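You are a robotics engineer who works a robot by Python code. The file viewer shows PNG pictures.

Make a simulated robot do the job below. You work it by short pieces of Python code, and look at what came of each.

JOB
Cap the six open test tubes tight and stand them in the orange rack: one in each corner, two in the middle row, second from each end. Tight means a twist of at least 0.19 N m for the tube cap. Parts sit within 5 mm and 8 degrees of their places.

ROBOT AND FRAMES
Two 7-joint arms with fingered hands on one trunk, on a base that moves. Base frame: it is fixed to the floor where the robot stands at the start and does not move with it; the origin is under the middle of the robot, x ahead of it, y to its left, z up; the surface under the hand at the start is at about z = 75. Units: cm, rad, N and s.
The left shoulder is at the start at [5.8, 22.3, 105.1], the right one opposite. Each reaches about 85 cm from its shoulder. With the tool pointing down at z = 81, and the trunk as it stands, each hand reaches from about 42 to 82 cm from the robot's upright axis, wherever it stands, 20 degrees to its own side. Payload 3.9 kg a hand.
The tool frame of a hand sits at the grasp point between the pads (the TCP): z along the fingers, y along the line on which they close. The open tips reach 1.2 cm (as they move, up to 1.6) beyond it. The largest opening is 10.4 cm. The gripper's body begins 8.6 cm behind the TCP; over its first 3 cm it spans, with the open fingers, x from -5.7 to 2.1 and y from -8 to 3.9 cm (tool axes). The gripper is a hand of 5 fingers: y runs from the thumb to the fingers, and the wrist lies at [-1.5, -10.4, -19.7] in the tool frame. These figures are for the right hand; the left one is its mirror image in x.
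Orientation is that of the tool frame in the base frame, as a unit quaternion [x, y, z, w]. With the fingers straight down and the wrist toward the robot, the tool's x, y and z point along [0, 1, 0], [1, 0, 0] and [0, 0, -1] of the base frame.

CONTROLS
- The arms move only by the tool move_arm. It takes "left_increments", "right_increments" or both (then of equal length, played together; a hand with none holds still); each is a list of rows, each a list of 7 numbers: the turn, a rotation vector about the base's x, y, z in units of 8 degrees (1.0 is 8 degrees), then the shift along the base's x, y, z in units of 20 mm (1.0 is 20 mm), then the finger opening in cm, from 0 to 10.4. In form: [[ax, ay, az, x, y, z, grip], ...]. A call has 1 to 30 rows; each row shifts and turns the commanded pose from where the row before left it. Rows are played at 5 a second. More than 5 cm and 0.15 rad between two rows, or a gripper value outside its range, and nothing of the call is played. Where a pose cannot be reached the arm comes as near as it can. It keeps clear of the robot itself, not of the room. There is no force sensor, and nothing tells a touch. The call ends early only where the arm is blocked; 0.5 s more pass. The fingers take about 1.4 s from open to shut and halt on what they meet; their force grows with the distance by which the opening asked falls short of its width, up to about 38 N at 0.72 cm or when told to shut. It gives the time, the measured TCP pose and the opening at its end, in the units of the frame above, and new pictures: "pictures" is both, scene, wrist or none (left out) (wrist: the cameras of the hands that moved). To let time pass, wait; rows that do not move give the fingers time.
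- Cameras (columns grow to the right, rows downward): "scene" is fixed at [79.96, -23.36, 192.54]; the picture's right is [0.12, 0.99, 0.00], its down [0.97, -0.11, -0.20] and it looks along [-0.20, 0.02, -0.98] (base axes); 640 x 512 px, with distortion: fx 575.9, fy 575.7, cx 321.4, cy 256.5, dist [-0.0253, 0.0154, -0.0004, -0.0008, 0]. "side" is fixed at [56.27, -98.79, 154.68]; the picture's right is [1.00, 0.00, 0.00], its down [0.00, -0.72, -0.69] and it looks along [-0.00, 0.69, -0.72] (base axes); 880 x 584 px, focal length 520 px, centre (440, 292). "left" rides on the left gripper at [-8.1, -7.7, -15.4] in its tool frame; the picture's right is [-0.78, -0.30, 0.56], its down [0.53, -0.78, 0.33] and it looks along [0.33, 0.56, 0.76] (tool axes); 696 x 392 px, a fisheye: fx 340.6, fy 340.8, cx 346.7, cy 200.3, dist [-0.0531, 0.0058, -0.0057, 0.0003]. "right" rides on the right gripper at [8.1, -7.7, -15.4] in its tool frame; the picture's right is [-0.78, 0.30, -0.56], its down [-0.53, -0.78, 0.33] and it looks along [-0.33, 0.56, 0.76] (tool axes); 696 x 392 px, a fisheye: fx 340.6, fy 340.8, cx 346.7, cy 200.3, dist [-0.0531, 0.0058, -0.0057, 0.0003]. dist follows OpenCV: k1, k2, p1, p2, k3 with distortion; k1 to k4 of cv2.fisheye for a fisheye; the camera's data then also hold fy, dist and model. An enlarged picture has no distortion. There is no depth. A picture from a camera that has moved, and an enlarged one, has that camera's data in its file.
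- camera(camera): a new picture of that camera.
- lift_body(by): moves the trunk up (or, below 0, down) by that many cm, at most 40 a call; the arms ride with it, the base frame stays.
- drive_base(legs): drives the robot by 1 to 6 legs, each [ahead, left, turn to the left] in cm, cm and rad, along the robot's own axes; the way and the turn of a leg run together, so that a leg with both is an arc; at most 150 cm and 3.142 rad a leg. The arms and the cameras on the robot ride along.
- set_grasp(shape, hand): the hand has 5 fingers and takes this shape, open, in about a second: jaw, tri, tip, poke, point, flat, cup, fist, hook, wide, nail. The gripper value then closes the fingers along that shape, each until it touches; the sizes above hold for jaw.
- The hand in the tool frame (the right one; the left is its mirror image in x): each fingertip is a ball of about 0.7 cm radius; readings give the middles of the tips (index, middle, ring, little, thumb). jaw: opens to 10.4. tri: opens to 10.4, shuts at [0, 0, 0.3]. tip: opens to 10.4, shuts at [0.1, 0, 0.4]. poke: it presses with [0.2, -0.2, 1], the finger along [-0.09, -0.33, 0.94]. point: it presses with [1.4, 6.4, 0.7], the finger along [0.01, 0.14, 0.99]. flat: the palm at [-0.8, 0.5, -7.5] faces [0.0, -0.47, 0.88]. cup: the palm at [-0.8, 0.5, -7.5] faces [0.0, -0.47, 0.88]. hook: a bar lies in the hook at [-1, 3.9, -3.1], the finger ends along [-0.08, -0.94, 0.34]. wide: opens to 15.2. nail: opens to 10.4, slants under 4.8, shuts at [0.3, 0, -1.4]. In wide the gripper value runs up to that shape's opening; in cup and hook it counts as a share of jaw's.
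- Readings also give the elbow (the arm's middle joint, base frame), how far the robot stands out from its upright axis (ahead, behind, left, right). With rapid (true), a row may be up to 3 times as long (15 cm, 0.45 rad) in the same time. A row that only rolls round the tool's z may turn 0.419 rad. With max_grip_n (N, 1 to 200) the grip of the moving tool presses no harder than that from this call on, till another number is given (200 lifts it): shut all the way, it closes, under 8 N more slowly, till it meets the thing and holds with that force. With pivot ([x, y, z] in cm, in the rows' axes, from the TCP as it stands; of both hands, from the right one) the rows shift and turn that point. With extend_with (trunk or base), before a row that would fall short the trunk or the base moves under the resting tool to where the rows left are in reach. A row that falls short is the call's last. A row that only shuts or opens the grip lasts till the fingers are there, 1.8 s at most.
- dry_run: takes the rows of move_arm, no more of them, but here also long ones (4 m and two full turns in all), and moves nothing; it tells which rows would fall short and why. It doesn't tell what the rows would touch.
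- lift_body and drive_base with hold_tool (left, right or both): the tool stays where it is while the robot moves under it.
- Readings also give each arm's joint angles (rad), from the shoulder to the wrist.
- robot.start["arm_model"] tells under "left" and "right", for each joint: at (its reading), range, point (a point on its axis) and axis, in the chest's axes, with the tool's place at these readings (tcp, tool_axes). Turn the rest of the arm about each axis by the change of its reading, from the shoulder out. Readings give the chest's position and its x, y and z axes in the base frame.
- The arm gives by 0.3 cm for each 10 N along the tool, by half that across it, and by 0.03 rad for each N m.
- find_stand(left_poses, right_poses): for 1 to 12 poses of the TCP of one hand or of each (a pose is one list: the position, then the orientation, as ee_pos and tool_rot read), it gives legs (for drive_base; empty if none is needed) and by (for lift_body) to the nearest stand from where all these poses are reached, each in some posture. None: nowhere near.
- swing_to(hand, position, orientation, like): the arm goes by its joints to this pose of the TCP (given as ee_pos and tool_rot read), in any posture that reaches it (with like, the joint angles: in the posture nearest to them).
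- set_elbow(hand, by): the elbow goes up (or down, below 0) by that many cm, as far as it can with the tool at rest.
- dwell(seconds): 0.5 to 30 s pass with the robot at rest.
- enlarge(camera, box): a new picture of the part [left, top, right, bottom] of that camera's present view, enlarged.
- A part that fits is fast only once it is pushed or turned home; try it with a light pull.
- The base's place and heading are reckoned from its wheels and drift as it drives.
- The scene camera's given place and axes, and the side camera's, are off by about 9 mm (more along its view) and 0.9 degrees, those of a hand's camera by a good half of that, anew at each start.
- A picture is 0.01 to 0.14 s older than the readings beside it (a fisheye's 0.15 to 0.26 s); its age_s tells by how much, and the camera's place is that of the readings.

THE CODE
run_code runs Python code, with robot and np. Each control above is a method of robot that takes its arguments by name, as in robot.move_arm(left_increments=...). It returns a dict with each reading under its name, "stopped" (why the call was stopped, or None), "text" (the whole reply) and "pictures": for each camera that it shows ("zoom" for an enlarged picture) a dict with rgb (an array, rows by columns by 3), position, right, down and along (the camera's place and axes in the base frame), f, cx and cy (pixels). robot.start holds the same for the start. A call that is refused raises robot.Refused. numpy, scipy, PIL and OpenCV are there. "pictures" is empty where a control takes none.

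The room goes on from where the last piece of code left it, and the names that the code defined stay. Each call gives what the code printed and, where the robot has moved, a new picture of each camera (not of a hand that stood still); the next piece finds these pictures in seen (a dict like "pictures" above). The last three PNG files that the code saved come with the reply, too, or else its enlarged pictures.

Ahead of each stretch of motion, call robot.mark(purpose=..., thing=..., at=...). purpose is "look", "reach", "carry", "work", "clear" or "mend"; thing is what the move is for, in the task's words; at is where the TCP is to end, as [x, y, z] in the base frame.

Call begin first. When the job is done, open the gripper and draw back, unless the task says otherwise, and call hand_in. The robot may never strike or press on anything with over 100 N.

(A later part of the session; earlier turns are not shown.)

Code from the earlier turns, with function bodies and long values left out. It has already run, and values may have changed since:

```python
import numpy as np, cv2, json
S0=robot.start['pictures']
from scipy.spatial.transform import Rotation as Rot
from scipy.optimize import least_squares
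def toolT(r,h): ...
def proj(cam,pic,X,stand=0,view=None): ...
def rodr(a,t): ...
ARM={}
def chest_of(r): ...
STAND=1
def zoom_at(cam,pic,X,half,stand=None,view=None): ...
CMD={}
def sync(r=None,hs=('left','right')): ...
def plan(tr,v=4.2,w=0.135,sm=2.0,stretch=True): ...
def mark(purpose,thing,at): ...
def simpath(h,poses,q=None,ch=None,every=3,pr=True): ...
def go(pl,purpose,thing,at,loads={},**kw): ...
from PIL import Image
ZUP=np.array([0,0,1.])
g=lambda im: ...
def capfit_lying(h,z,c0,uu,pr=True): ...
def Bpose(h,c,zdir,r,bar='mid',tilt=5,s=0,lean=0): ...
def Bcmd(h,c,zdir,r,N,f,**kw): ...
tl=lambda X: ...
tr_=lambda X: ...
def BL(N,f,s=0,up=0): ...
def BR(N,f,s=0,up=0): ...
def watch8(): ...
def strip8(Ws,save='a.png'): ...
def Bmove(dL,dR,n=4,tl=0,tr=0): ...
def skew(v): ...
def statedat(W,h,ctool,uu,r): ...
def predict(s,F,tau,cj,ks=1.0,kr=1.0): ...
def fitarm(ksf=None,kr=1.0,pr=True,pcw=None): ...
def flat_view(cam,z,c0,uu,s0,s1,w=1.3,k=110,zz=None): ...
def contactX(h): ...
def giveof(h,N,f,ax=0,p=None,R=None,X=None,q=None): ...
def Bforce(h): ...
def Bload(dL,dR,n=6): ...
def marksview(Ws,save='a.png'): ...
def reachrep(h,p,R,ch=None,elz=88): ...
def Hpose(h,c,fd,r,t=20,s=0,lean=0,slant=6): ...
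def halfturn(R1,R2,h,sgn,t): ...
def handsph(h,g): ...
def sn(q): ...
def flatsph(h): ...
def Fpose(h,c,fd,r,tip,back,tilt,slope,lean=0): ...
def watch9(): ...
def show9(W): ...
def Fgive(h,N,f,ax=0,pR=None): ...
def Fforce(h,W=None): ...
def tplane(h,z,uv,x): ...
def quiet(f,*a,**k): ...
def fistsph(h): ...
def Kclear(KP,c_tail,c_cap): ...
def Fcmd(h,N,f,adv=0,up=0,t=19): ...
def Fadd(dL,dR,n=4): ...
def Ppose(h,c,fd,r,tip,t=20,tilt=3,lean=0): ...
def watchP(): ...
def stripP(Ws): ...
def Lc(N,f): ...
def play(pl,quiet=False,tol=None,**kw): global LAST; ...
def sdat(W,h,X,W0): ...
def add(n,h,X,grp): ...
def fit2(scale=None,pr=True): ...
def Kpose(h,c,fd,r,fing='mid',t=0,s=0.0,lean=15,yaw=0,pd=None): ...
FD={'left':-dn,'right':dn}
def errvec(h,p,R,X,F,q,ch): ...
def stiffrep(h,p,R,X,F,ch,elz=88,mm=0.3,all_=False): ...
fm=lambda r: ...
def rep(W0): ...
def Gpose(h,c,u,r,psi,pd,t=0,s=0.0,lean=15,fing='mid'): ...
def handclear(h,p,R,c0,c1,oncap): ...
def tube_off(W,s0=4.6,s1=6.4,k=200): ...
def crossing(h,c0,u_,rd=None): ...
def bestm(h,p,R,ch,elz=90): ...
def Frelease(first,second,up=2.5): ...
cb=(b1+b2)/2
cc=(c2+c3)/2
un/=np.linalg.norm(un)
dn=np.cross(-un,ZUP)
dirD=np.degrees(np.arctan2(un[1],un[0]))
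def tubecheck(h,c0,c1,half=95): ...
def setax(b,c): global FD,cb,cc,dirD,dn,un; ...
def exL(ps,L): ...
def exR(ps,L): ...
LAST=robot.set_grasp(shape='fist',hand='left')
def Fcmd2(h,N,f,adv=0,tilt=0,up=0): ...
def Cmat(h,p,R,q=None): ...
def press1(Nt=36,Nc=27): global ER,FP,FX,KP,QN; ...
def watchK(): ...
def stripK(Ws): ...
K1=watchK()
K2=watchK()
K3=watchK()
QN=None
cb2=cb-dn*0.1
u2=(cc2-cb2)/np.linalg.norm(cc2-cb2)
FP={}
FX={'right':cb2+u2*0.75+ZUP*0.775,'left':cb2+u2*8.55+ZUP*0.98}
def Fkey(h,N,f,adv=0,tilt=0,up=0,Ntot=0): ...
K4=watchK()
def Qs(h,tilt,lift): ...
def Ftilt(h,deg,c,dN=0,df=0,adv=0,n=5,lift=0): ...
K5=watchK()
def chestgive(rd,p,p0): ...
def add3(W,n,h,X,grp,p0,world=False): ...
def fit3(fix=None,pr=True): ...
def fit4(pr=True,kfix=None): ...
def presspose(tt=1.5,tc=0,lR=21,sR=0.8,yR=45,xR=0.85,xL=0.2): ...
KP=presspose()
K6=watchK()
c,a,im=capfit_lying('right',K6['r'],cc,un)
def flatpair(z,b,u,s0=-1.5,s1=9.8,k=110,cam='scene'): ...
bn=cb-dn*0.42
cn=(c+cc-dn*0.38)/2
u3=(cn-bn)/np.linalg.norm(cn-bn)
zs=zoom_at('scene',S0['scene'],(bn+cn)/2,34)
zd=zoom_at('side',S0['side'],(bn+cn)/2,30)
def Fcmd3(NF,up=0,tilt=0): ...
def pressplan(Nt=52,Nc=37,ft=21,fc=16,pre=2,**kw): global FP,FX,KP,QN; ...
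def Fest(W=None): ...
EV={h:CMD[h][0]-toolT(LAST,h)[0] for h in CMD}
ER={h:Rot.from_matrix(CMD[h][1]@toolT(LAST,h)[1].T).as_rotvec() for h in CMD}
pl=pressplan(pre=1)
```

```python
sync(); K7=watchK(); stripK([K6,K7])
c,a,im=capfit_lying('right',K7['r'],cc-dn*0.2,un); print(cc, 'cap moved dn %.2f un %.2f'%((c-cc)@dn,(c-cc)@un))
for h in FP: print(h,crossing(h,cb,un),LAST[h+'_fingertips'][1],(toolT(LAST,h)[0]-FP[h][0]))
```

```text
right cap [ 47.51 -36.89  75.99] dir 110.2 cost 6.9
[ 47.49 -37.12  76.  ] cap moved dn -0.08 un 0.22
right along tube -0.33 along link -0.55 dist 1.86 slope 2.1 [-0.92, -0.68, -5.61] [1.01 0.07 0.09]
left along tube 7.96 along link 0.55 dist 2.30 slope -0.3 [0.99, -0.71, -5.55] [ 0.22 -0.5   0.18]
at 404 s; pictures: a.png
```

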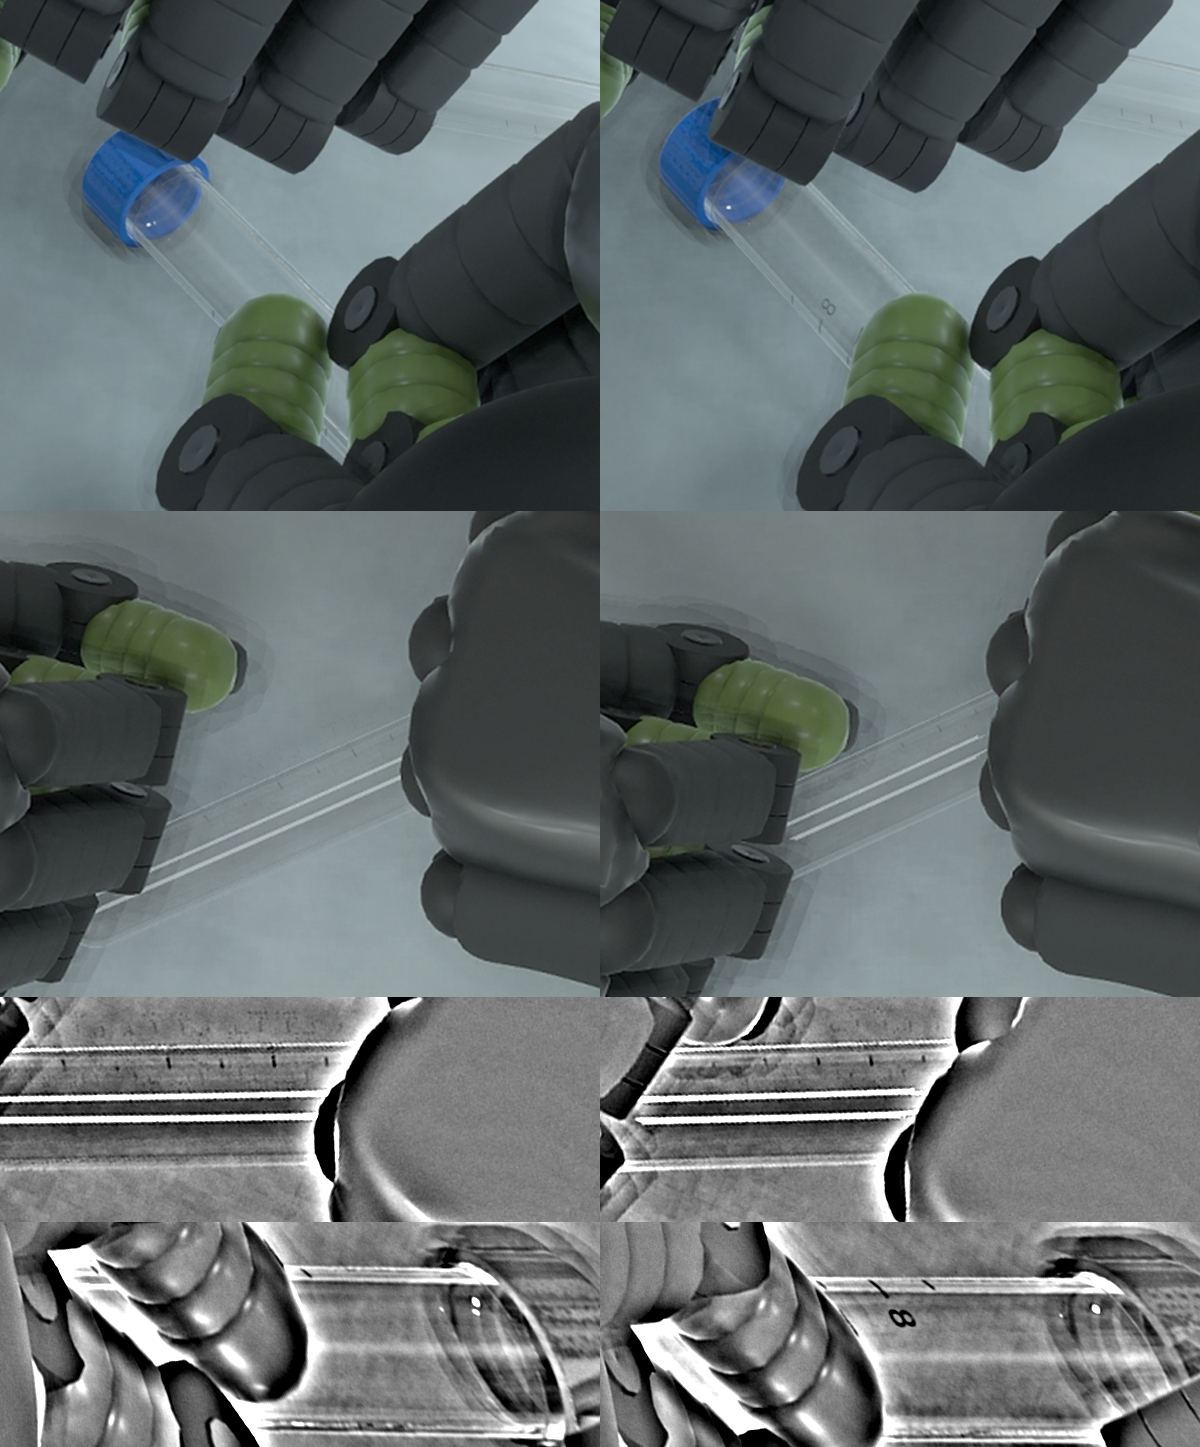

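```python
def track(za,zb,cam,X,half=28,srch=90):
    ua=proj(cam,za,np.atleast_2d(X[0]),STAND)[0]; ub=proj(cam,zb,np.atleast_2d(X[1]),STAND)[0]; A=cv2.cvtColor(za['rgb'],cv2.COLOR_RGB2GRAY).astype(np.float32); B=cv2.cvtColor(zb['rgb'],cv2.COLOR_RGB2GRAY).astype(np.float32)
    t=cv2.getRectSubPix(A,(2*half+1,)*2,tuple(map(float,ua))); s=cv2.getRectSubPix(B,(2*half+1+2*srch,)*2,tuple(map(float,ub))); m=cv2.matchTemplate(s,t,cv2.TM_CCOEFF_NORMED); _,v,_,l=cv2.minMaxLoc(m)
    return ua,ub,np.array(l)-srch,v
def handshift(Wa,Wb,h,pts,show=None):
    pa,Ra=toolT(Wa['rd'],h); pb,Rb=toolT(Wb['rd'],h); A_=[];y=[]
    for cam,q in pts:
        q=np.array(q,float); X=(pa+Ra@q,pb+Rb@q); ua,ub,d_,v=track(Wa[cam],Wb[cam],cam,X,half=26,srch=25)
        J=np.stack([(proj(cam,Wb[cam],(X[1]+e*0.1)[None],STAND)[0]-ub)/0.1 for e in np.eye(3)],1); print('   ',h,cam,q,ua.round(0),d_,'%.2f'%v,'px/cm %.0f'%np.linalg.norm(J[0]))
        if v>0.8: A_.append(J);y.append(d_)
        if show is not None: cv2.circle(show[cam],tuple(int(x) for x in ua),26,(255,0,0),1)
    x=np.linalg.lstsq(np.vstack(A_+[np.eye(3)*3]),np.concatenate(y+[np.zeros(3)]),rcond=None)[0]; print(h,'readings',pb-pa,'correction',x); return pb-pa+x
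sh={cam:g(K6[cam]['rgb']).copy() for cam in('scene','side')}
dR=handshift(K6,K7,'right',[('scene',(1.9,1.8,-1.9)),('scene',(0.78,3.0,-3.5)),('scene',(1.9,-0.2,-2.4)),('scene',(1.2,3.3,-8.2)),('side',(-0.95,3.9,-8.0)),('side',(-3,3.3,-8.4))],sh)
dL=handshift(K6,K7,'left',[('scene',(-1.9,1.8,-1.9)),('scene',(0.95,3.9,-8.0)),('scene',(-1.2,3.3,-8.2)),('scene',(3,3.3,-8.4)),('side',(-1.9,1.8,-1.9)),('side',(0.97,3.2,-3.0)),('side',(2.7,2.9,-3.5))],sh)
Image.fromarray(np.hstack([sh['scene'],sh['side'][36:548]])).save('a.png')
cmdend={h:pl[h][-1] for h in pl}
for h,d_ in(('right',dR),('left',dL)): e=d_-(cmdend[h][0]-K6['cmd'][h][0]); print(h,'real-cmd',e,'along FD %.2f'%(e@FD[h]), 'C lat',Fgive(h,0,1)[:3]@FD[h],'N->lat',Fgive(h,1,0)[:3]@FD[h],'ax->lat',Fgive(h,0,0,1)[:3]@FD[h])
```

```text
right scene [ 1.9  1.8 -1.9] [244. 188.] [-2 -4] 0.98 px/cm 41
    right scene [ 0.78  3.   -3.5 ] [226. 249.] [-2 -3] 0.94 px/cm 42
    right scene [ 1.9 -0.2 -2.4] [170. 156.] [-2 -4] 0.98 px/cm 41
    right scene [ 1.2  3.3 -8.2] [120. 237.] [-2 -2] 0.95 px/cm 44
    right side [-0.95  3.9  -8.  ] [591. 295.] [-5  7] 0.98 px/cm 66
    right side [-3.   3.3 -8.4] [680. 405.] [-6  7] 0.98 px/cm 67
right readings [ 1.55  0.26 -0.5 ] correction [-0.09 -0.06 -0.09]
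    left scene [-1.9  1.8 -1.9] [505.  55.] [ 6 -8] 0.85 px/cm 41
    left scene [ 0.95  3.9  -8.  ] [408. 163.] [ 3 -4] 0.98 px/cm 43
    left scene [-1.2  3.3 -8.2] [462.  85.] [ 3 -4] 0.98 px/cm 43
    left scene [ 3.   3.3 -8.4] [406. 256.] [ 3 -4] 0.95 px/cm 43
    left side [-1.9  1.8 -1.9] [191.  18.] [-5 -2] 0.98 px/cm 60
    left side [ 0.97  3.2  -3.  ] [324. 100.] [22 21] 0.93 px/cm 61
    left side [ 2.7  2.9 -3.5] [432. 123.] [25 13] 0.80 px/cm 61
left readings [ 0.72 -0.49 -0.52] correction [ 0.07  0.02 -0.23]
right real-cmd [0.73 0.03 2.56] along FD 0.70 C lat -0.039006011945622615 N->lat 0.01571354432514542 ax->lat -0.00810274231878859
left real-cmd [ 1.19 -0.7   2.07] along FD -0.92 C lat -0.05056433900097059 N->lat -0.004033156825443929 ax->lat 0.004801718805413338
at 404 s; pictures: a.png
```

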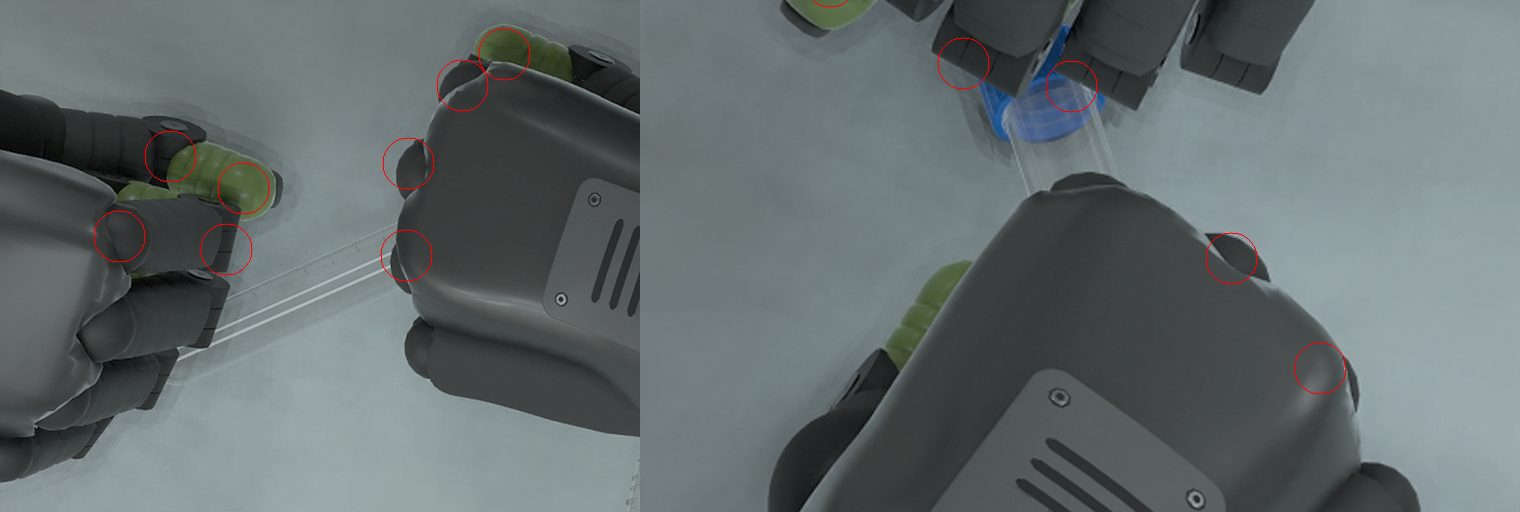

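```python
PR_=[('scene',(1.9,1.8,-1.9)),('scene',(0.78,3.0,-3.5)),('scene',(1.9,-0.2,-2.4)),('scene',(1.2,3.3,-8.2)),('side',(-0.95,3.9,-8.0)),('side',(-3,3.3,-8.4))]
PL_=[('scene',(0.95,3.9,-8.0)),('scene',(-1.2,3.3,-8.2)),('scene',(3,3.3,-8.4)),('side',(-1.9,1.8,-1.9)),('side',(-0.78,3.0,-3.6)),('side',(4.2,2.2,-4.4))]
import io,contextlib
def cmove(Wa,Wb,XX):
    for h,pts in(('right',PR_),('left',PL_)):
        with contextlib.redirect_stdout(io.StringIO()): d_=handshift(Wa,Wb,h,pts)
        pa,Ra=toolT(Wa['rd'],h); pb,Rb=toolT(Wb['rd'],h); dc=pa+d_+Rb@Ra.T@(XX[h]-pa)-XX[h]; e=d_-(Wb['cmd'][h][0]-Wa['cmd'][h][0])
        print(h,'tcp',d_,'corr',d_-(pb-pa),'contact fwd %.2f ax %.2f up %.2f'%(dc@FD[h],dc@un,dc[2]),'| d(err)',e,'along FD %.2f'%(e@FD[h]))
def edges(W,b,u,s,k=150):
    f=flat_view('scene',W['scene'],b,u,s-0.3,s+0.3,w=1.5,k=k).astype(float).mean(1); f=np.convolve(f,np.ones(5)/5,'same'); y=1.5-np.arange(len(f))/k; pk=[i for i in range(1,len(f)-1) if f[i]>=f[i-1] and f[i]>f[i+1] and f[i]>215 and abs(y[i])<0.8]; return y[pk].round(2)
XX={'right':cb2+u2*1.3+ZUP*0.775,'left':cb2+u2*8.9+ZUP*0.98}
print('K1->K2'); cmove(K1,K2,XX); print('K2->K3'); cmove(K2,K3,XX); print('K3->K4'); cmove(K3,K4,XX); print('K4->K5'); cmove(K4,K5,XX); print('K6->K7'); cmove(K6,K7,FX)
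ims=[np.hstack([flatpair(W['scene'],cb2,u2,s0=1.5,s1=6.5,k=120),flatpair(W['side'],cb2,u2,s0=6,s1=10,k=120,cam='side')]) for W in(K1,K2,K3,K4,K5)]
Image.fromarray(np.vstack(ims)).save('a.png')
```

```text
K1->K2
right tcp [ 0.04 -0.03 -0.09] corr [-0.11  0.03  0.07] contact fwd -0.09 ax -0.04 up 0.00 | d(err) [-0.23 -0.05  0.54] along FD -0.23
left tcp [-0.22 -0.15 -0.01] corr [ 0.08  0.04 -0.  ] contact fwd 0.26 ax -0.08 up -0.02 | d(err) [ 0.54 -0.17  0.46] along FD -0.46
K2->K3
right tcp [ 0.42 -0.07  0.11] corr [-0.12 -0.1  -0.12] contact fwd 0.33 ax -0.20 up 0.14 | d(err) [ 0.02 -0.18  0.3 ] along FD -0.04
left tcp [ 0.32 -0.12  0.21] corr [-0.15 -0.04  0.02] contact fwd -0.28 ax -0.18 up 0.22 | d(err) [ 0.33 -0.13  0.26] along FD -0.27
K3->K4
right tcp [-0.13  0.29 -0.17] corr [ 0.05  0.32 -0.03] contact fwd 0.08 ax 0.31 up -0.24 | d(err) [-0.13  0.37 -0.9 ] along FD -0.01
left tcp [-0.31 -0.27 -0.2 ] corr [0.05 0.03 0.02] contact fwd 0.41 ax -0.20 up -0.20 | d(err) [-0.6   0.04 -0.84] along FD 0.56
K4->K5
right tcp [ 0.39 -0.08  0.1 ] corr [-0.11 -0.28  0.  ] contact fwd 0.33 ax -0.17 up 0.12 | d(err) [-0.13 -0.35 -2.05] along FD -0.23
left tcp [ 0.48 -0.14  0.15] corr [-0.06 -0.09  0.02] contact fwd -0.41 ax -0.25 up 0.17 | d(err) [-0.35  0.56 -1.62] along FD 0.16
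K6->K7
right tcp [ 1.46  0.2  -0.59] corr [-0.09 -0.06 -0.09] contact fwd 1.44 ax -0.18 up -0.54 | d(err) [0.06 0.04 0.22] along FD 0.07
left tcp [ 0.62 -0.42 -0.57] corr [-0.1   0.07 -0.05] contact fwd -0.46 ax -0.53 up -0.51 | d(err) [0.1  0.09 0.15] along FD -0.13
at 404 s; pictures: a.png
```

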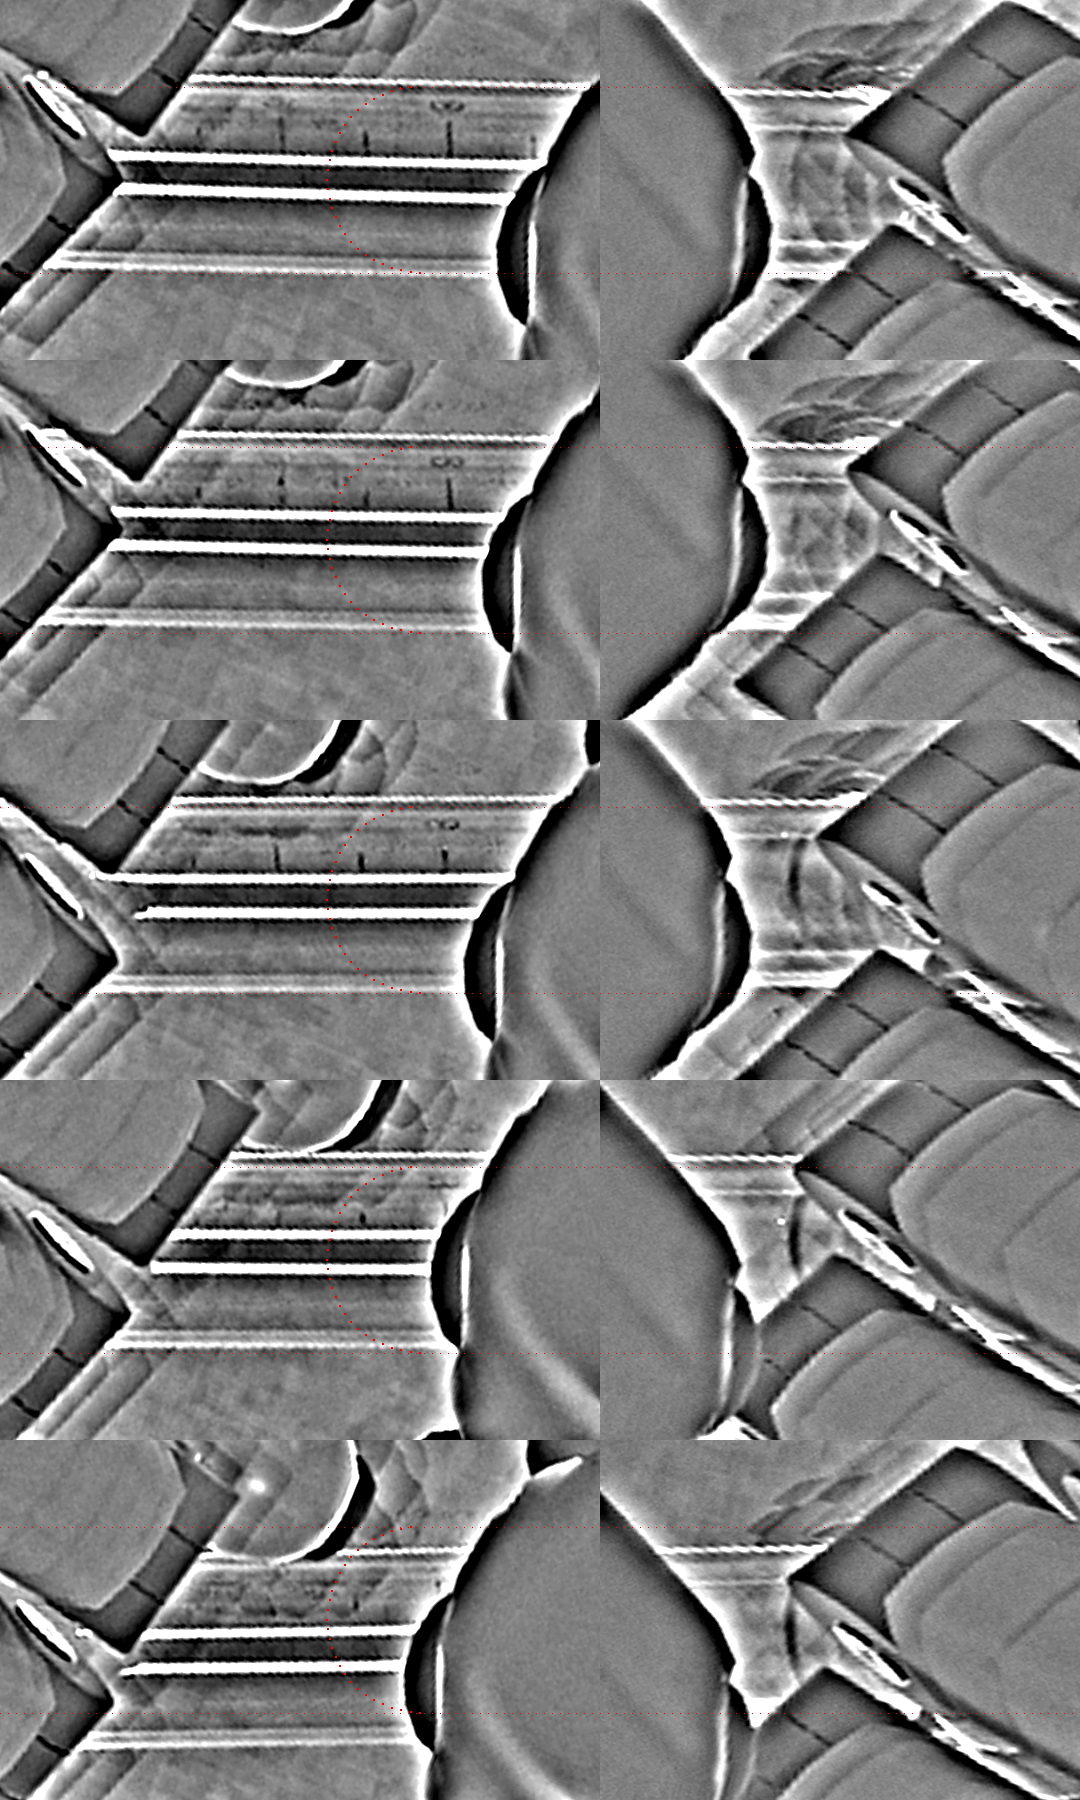

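```python
for lR in(21,26,29):
    K_=presspose(tt=-7,lR=lR,sR=0.8,xR=1.0); K_={h:(p+FD[h]*0.45,R,X) for h,(p,R,X) in K_.items()}; print(lR,Kclear(K_,cb,cc))
KP=presspose(tt=-7,lR=27,sR=0.8,xR=1.0,tc=-1); sync()
pl=plan({h:[(CMD[h][0]+ZUP*0.9,CMD[h][1],0.0,2),(KP[h][0]+ZUP*0.8,KP[h][1],0.0,3)] for h in KP},sm=1.0)
q_={h:simpath(h,pl[h],pr=False)[-1] for h in pl}; print(q_)
for h,F in(('right',ZUP*44+dn*15),('left',ZUP*33-dn*10)): e=errvec(h,*KP[h],F,q_[h][0],chest_of(LAST)); print(h,'err %.2f'%np.linalg.norm(e[:3]),e[:3])
```

```text
21 
  right table 0.56(43) i 0.96/5.20 m 0.13/5.90 r 0.47/7.60 l 1.72/9.00 th 0.63/4.02
  left table 1.03(43) i 1.56/1.22 m 0.38/0.14 r 0.42/0.57 l 1.57/1.83 th 2.03/1.75
  gap 2.79 (23,40)
26 
  right table 0.85(43) i 1.08/5.28 m 0.13/5.90 r 0.34/7.57 l 1.57/9.00 th 0.82/4.05
  left table 1.03(43) i 1.56/1.22 m 0.38/0.14 r 0.42/0.57 l 1.57/1.83 th 2.03/1.75
  gap 2.76 (23,40)
29 
  right table 1.02(43) i 1.16/5.34 m 0.13/5.90 r 0.27/7.55 l 1.49/9.00 th 0.94/4.08
  left table 1.03(43) i 1.56/1.22 m 0.38/0.14 r 0.42/0.57 l 1.57/1.83 th 2.03/1.75
  gap 2.75 (23,40)
{'right': (array([ 1.04,  0.74, -1.55,  1.51,  2.46, -0.79, -1.28]), array([ 19.99, -73.35,  99.39]), np.float64(0.000434937256872976), np.float64(0.02856362954224445), array([ 45.46, -62.81,  86.81])), 'left': (array([ 0.9 ,  0.7 , -1.36,  1.69,  1.99, -0.8 , -1.  ]), array([51.33,  5.39, 96.26]), np.float64(1.105573379816727e-05), np.float64(0.0039692352837532585), array([ 58.09, -23.23,  88.96]))}
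right err 2.03 [ 0.08 -0.06  2.02]
left err 1.88 [ 0.78 -0.32  1.69]
at 404 s; pictures: none, as the robot has not moved
```

```python
print([j['range'] for j in robot.start['arm_model']['right']['joints']] if 'joints' in robot.start['arm_model']['right'] else ARM['right'].keys())
PK=dict(tt=-7,lR=23,sR=0.8,xR=0.9,tc=-1)
KP=presspose(**PK); print(Kclear(KP,cb,cc))
pl=plan({h:[(CMD[h][0]+ZUP*0.9,CMD[h][1],0.0,2),(KP[h][0]+ZUP*0.7,KP[h][1],0.0,3)] for h in KP},sm=1.0)
print(simpath('right',pl['right'],pr=False)[-1][0])
go(pl,'mend','tube cap',KP['left'][0]+ZUP*0.7)
K8=watchK(); zs=zoom_at('scene',S0['scene'],(cb+cc)/2,34); u3=(cc-cb)/np.linalg.norm(cc-cb)
Image.fromarray(np.vstack([flatpair(zs,cb,u3),flatpair(K8['r'],cb,u3,cam='right'),flatpair(K8['side'],cb,u3,cam='side')])).save('a.png')
c,a,im=capfit_lying('right',K8['r'],cc,un); print(cc)
```

```text
dict_keys(['q0', 'lo', 'hi', 'pt', 'ax', 'tcp', 'R'])

  right table 0.67(43) i 1.17/5.37 m 0.18/5.98 r 0.32/7.65 l 1.49/9.00 th 1.10/4.24
  left table 1.05(43) i 1.40/1.05 m 0.36/0.15 r 0.59/0.77 l 1.93/2.14 th 1.77/1.46
  gap 3.24 (13,40)
[ 1.03  0.75 -1.55  1.54  2.43 -0.74 -1.31]
rows 6 | every row is in reach
right t=406.1 pos [ 47.26 -44.17  74.44] err [-0.27 -0.07 -0.28] rot err [0.   0.01 0.  ] grip 9.63
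left t=406.1 pos [ 45.77 -35.91  74.78] err [-0.2   0.08 -0.28] rot err [ 0.01  0.01 -0.  ] grip 0.00
right cap [ 47.54 -37.1   75.99] dir 109.9 cost 7.7
[ 47.49 -37.12  76.  ]
at 406 s; pictures: scene, right, left, side, a.png
```

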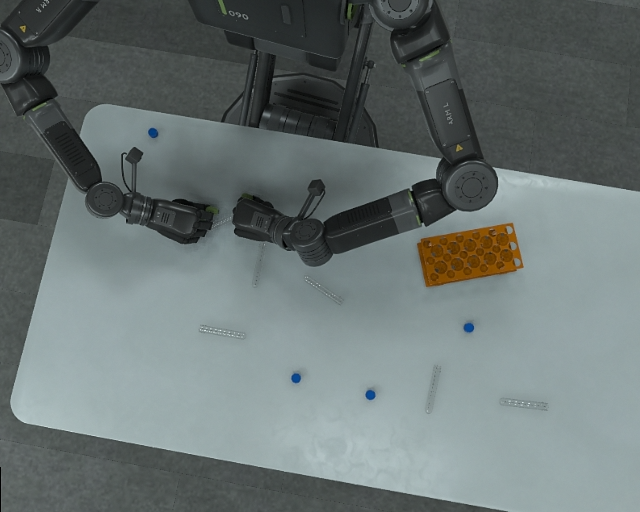

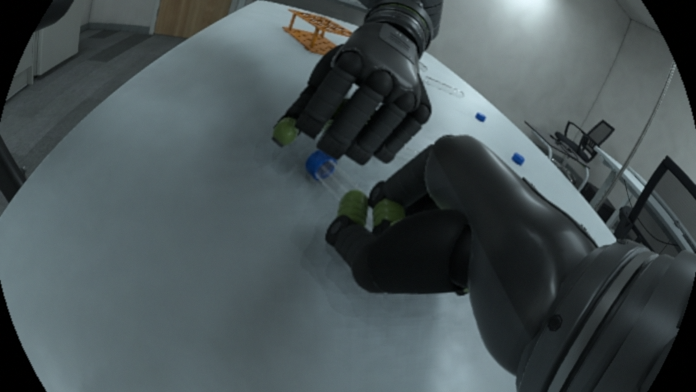

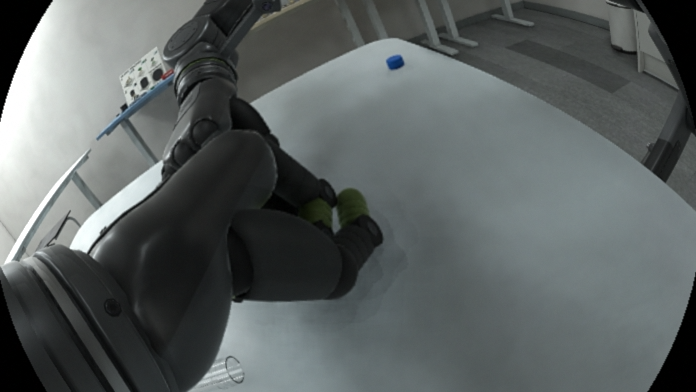

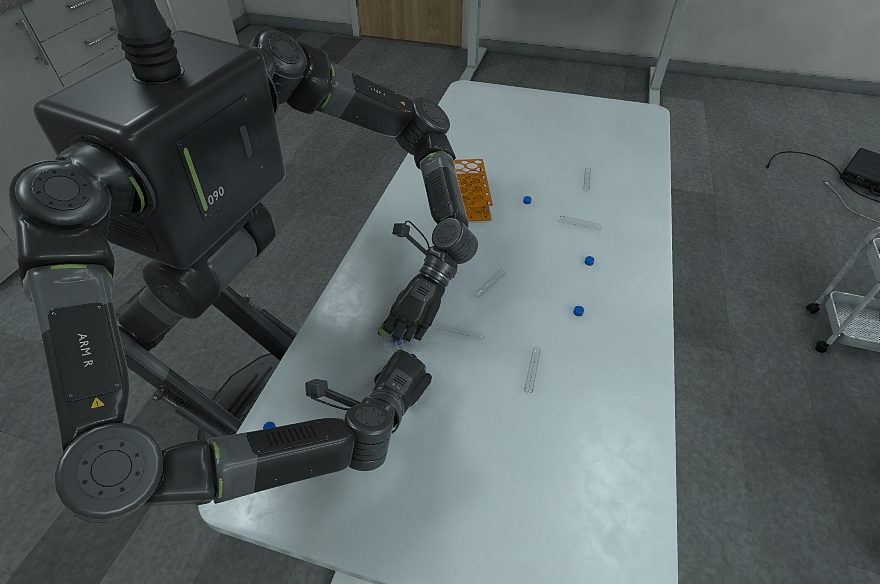

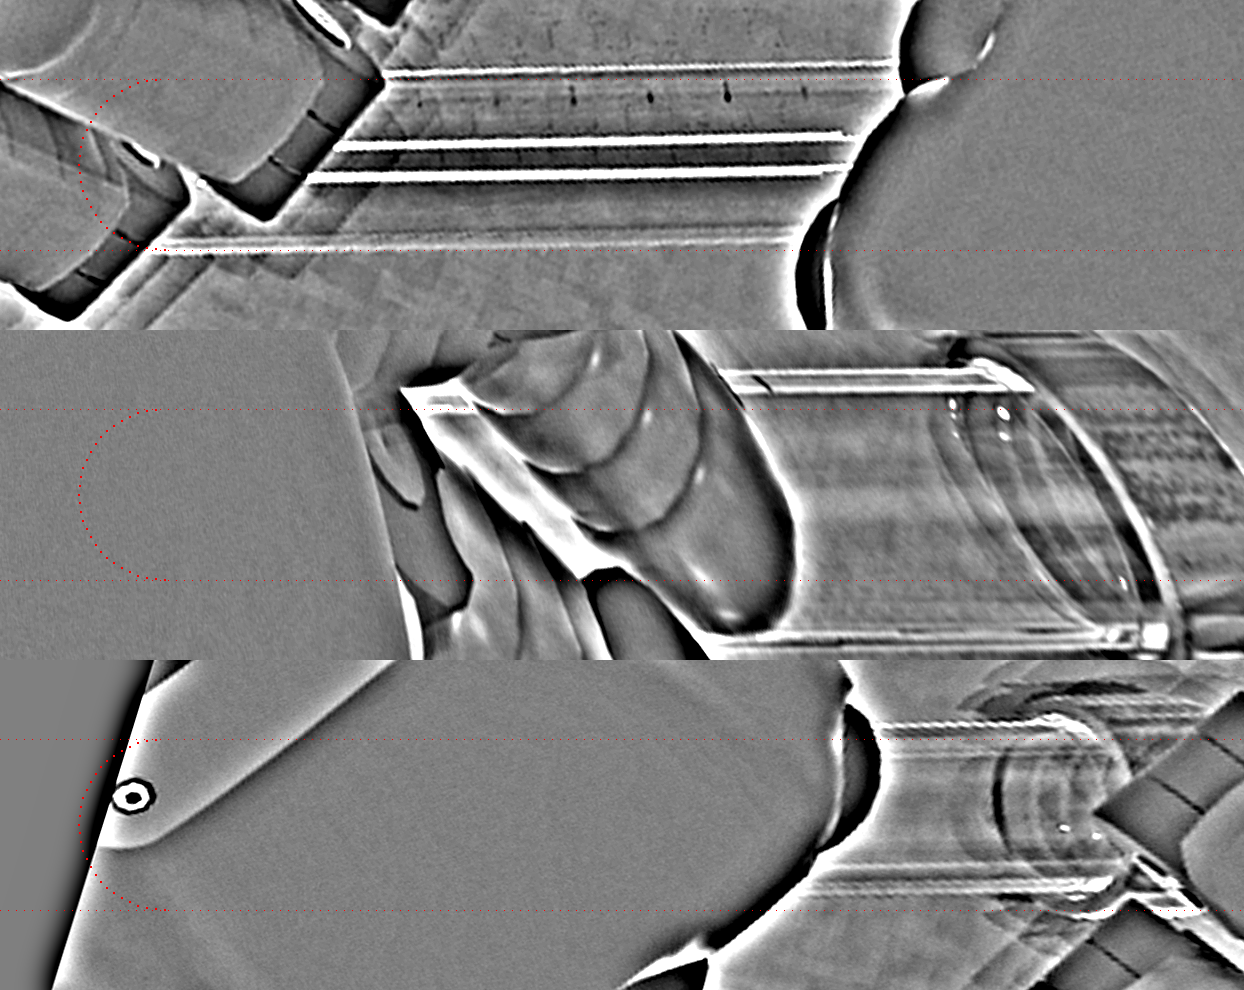

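```python
setax(cb,cc+dn*0.04)
KP=presspose(**PK); FP=dict(KP); FX={h:KP[h][2] for h in KP}; QN={h:simpath(h,[(KP[h][0],KP[h][1],0)],pr=False)[-1][0] for h in KP}
EV={h:CMD[h][0]-toolT(LAST,h)[0] for h in CMD}; ER={h:Rot.from_matrix(CMD[h][1]@toolT(LAST,h)[1].T).as_rotvec() for h in CMD}
rows=[Fcmd3({'right':(0,0)},up=0.15)]+[Fcmd3({'right':(40*a,2.4*a)}) for a in(0.1,0.35,0.65,0.88,1)]
pl={'right':[(*CMD['right'],0.0)]+[r['right'] for r in rows]}
mark('work','test tube',FP['right'][0]); play(pl)
K9=watchK(); stripK([K8,K9]); cmove(K8,K9,FX); print(Fforce('right'),crossing('right',cb,un)); print(K8['rd']['chest axes'][0],LAST['chest axes'][0],LAST['right_fingertips'])
```

```text
tail [ 50.14 -45.42] cap [ 47.46 -37.13] len 8.71 dir 107.9
right t=407.8 pos [ 47.51 -44.07  74.1 ] err [0.13 0.02 1.96] rot err [ 0.01 -0.03 -0.  ] grip 9.63
right tcp [ 0.3   0.09 -0.4 ] corr [ 0.05 -0.01 -0.06] contact fwd 0.29 ax -0.00 up -0.38 | d(err) [0.44 0.07 2.17] along FD 0.44
left tcp [-0.23  0.09  0.01] corr [ 0.02 -0.09 -0.03] contact fwd 0.20 ax 0.15 up 0.02 | d(err) [-0.23  0.09  0.01] along FD 0.19
right N 43 push 4 axial 1 | give [0.39 0.09 2.23] [  9. -36.  -3.] resid [ 0.7 -0.3 -0.9  0.1 -1.5  0.8] | real-plan [-0.01  0.04  0.08] [-0.  6. -3.] along tube 0.89 along link 0.73 dist 1.80 slope -6.8
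[0.9207, -0.3841, -0.0694] [0.9209, -0.3843, -0.0648] [[0.62, -0.46, -5.71], [-1.05, -0.66, -5.65], [-2.54, -0.9, -6.35], [-3.66, -0.96, -6.59], [1.94, 1.85, -1.91]]
at 408 s; pictures: scene, right, side, a.png
```

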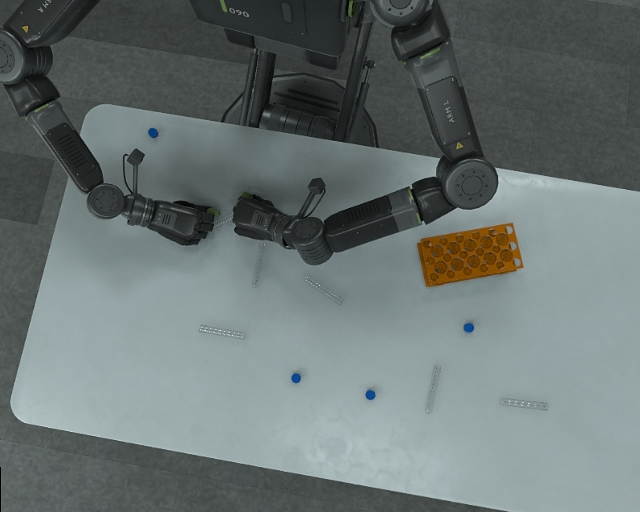

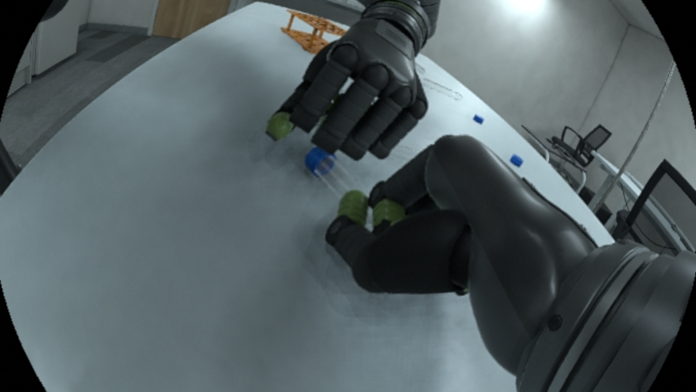

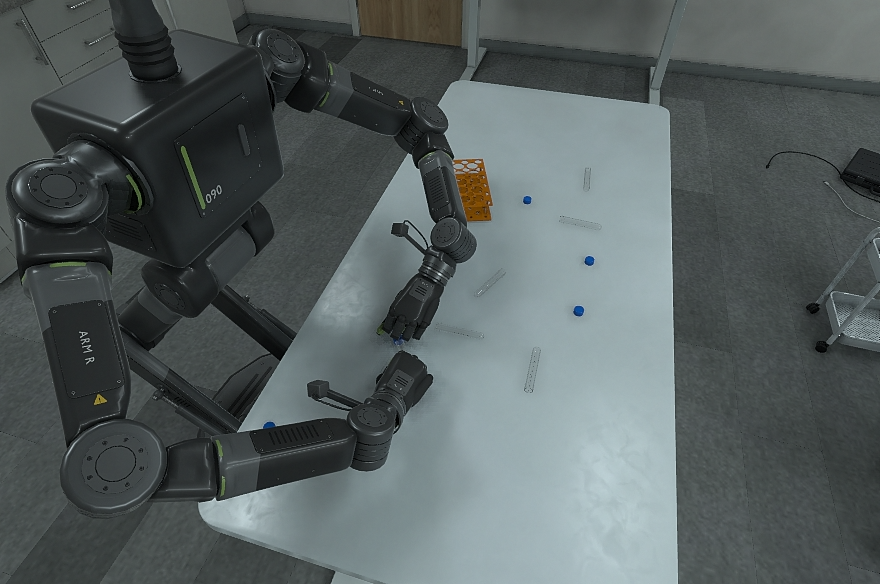

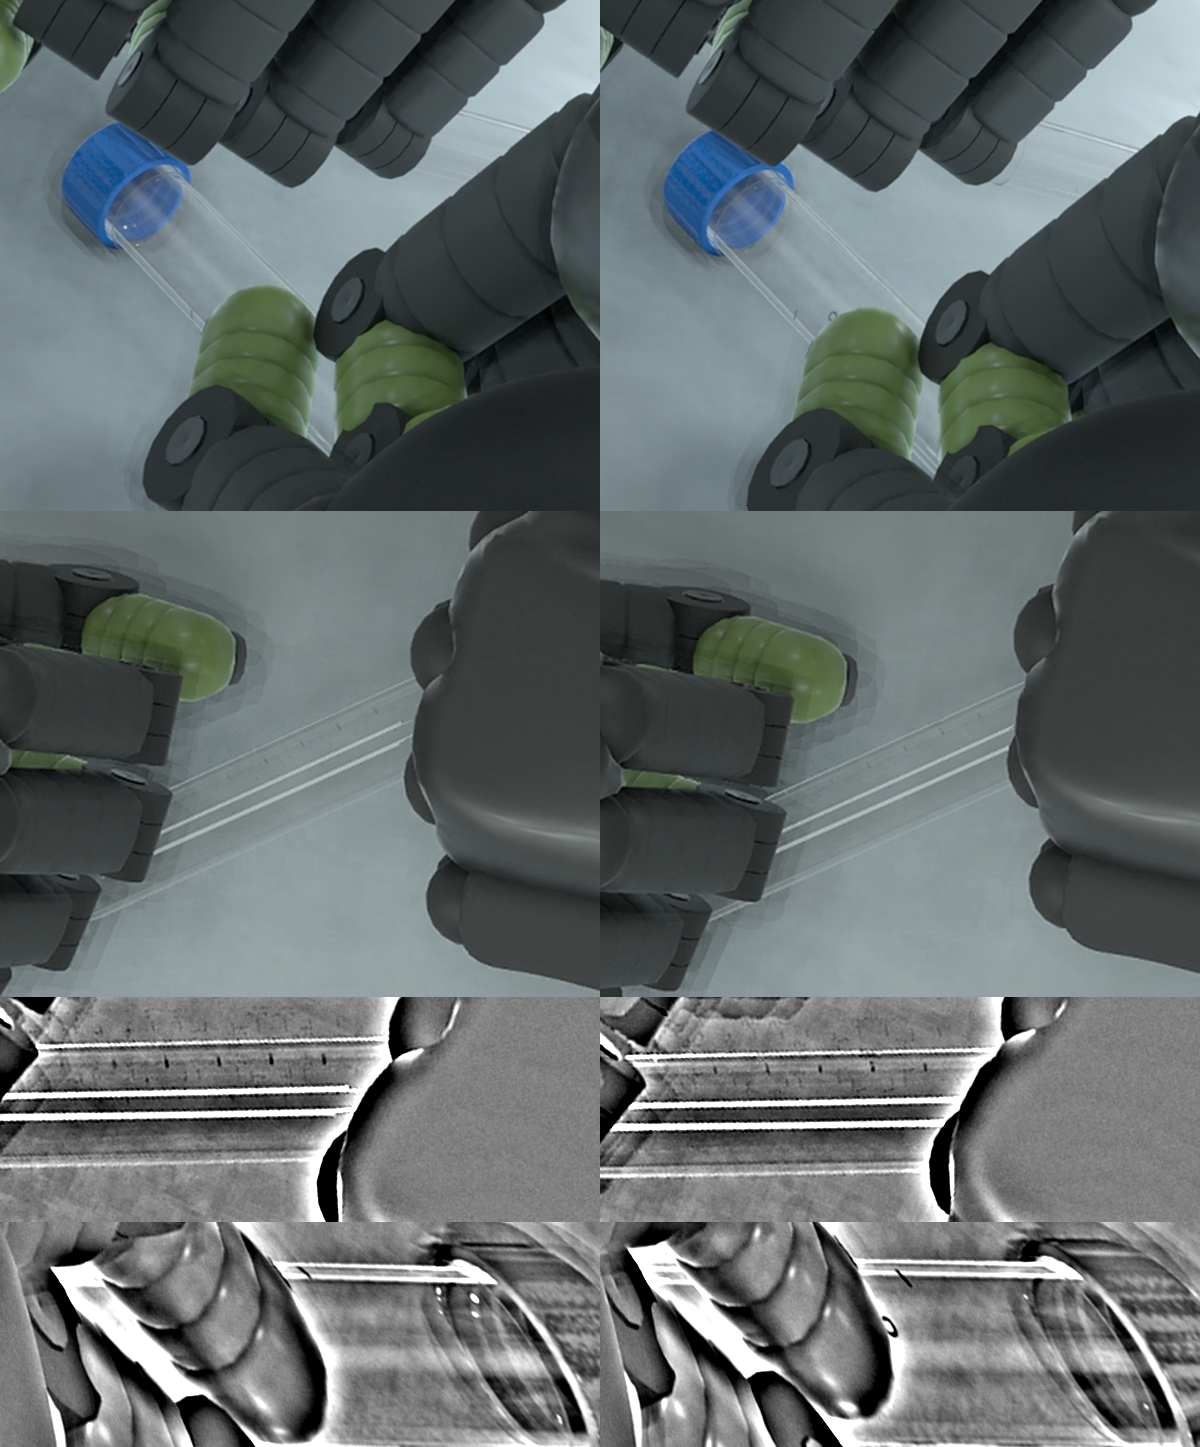

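```python
print('right cross',Fgive('right',1,0)[:3]@FD['right'],'lat',Fgive('right',0,1)[:3]@FD['right'],'zz',Fgive('right',1,0)[2],'push->z',Fgive('right',0,1)[2])
setax(cb-dn*0.12,cc-dn*0.14); KP=presspose(**PK); FP['left']=KP['left']; FX['left']=KP['left'][2]
def Rstep(adv,df,dz=0,tilt=0,h='right',base=None):
    p,R=(base or CMD[h])[:2]; gv=Fgive(h,0,df); pa=toolT(LAST,h)[0]; Q=rodr(np.cross(ZUP,FD[h]),np.radians(tilt))
    return (p+FD[h]*adv-ZUP*dz+(Q-np.eye(3))@(pa-FX[h]+ZUP*0.9),Rot.from_rotvec(-gv[3:]).as_matrix()@Q@R,0.0)
A_=(0,0.1,0.35,0.65,0.88,1,1); B_=(0,0.03,0.15,0.35,0.6,0.85,1)
pl={'left':[(*CMD['left'],0.0)]+[Fcmd3({'right':(41,10*b),'left':(32*a,7*b)},up=0.15*(a==0))['left'] for a,b in zip(A_,B_)],
    'right':[(*CMD['right'],0.0)]+[Rstep(0.19*a+0.3*b,8*b) for a,b in zip(A_,B_)]}
mark('work','tube cap',FP['left'][0]); play(pl)
K10=watchK(); stripK([K8,K9,K10]); cmove(K9,K10,FX); Fest()
for h in FP: print(h,crossing(h,cb,un),LAST[h+'_fingertips'][1])
print(LAST['chest axes'][0])
```

```text
right cross 0.014478261070224405 lat -0.03801071174392408 zz 0.05095334121168143 push->z -0.012311380648279718
tail [ 50.25 -45.38] cap [ 47.59 -37.08] len 8.71 dir 107.8
left t=409.8 pos [ 45.91 -35.99  74.51] err [ 0.11 -0.2   1.68] rot err [-0.02 -0.01  0.01] grip 0.00
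right t=409.8 pos [ 47.75 -43.83  74.12] err [-0.1   0.11  1.98] rot err [ 0.01 -0.03 -0.  ] grip 9.63
right tcp [0.2  0.21 0.04] corr [-0.04 -0.03  0.02] contact fwd 0.25 ax 0.15 up 0.04 | d(err) [-0.26  0.06  0.04] along FD -0.23
left tcp [ 0.39 -0.2  -0.41] corr [-0.    0.06 -0.1 ] contact fwd -0.31 ax -0.29 up -0.39 | d(err) [ 0.56 -0.41  1.81] along FD -0.40
tail N 43 push 5.9 ax 2 | cap N 34 push 4.4 ax -0 | twist 0.087 chi2 5.4
right along tube 0.89 along link 0.49 dist 1.81 slope -6.5 [-1.0, -0.87, -5.91]
left along tube 8.67 along link 0.28 dist 2.24 slope -0.5 [0.98, -0.76, -5.86]
[0.921, -0.3845, -0.062]
at 410 s; pictures: scene, left, side, a.png
```

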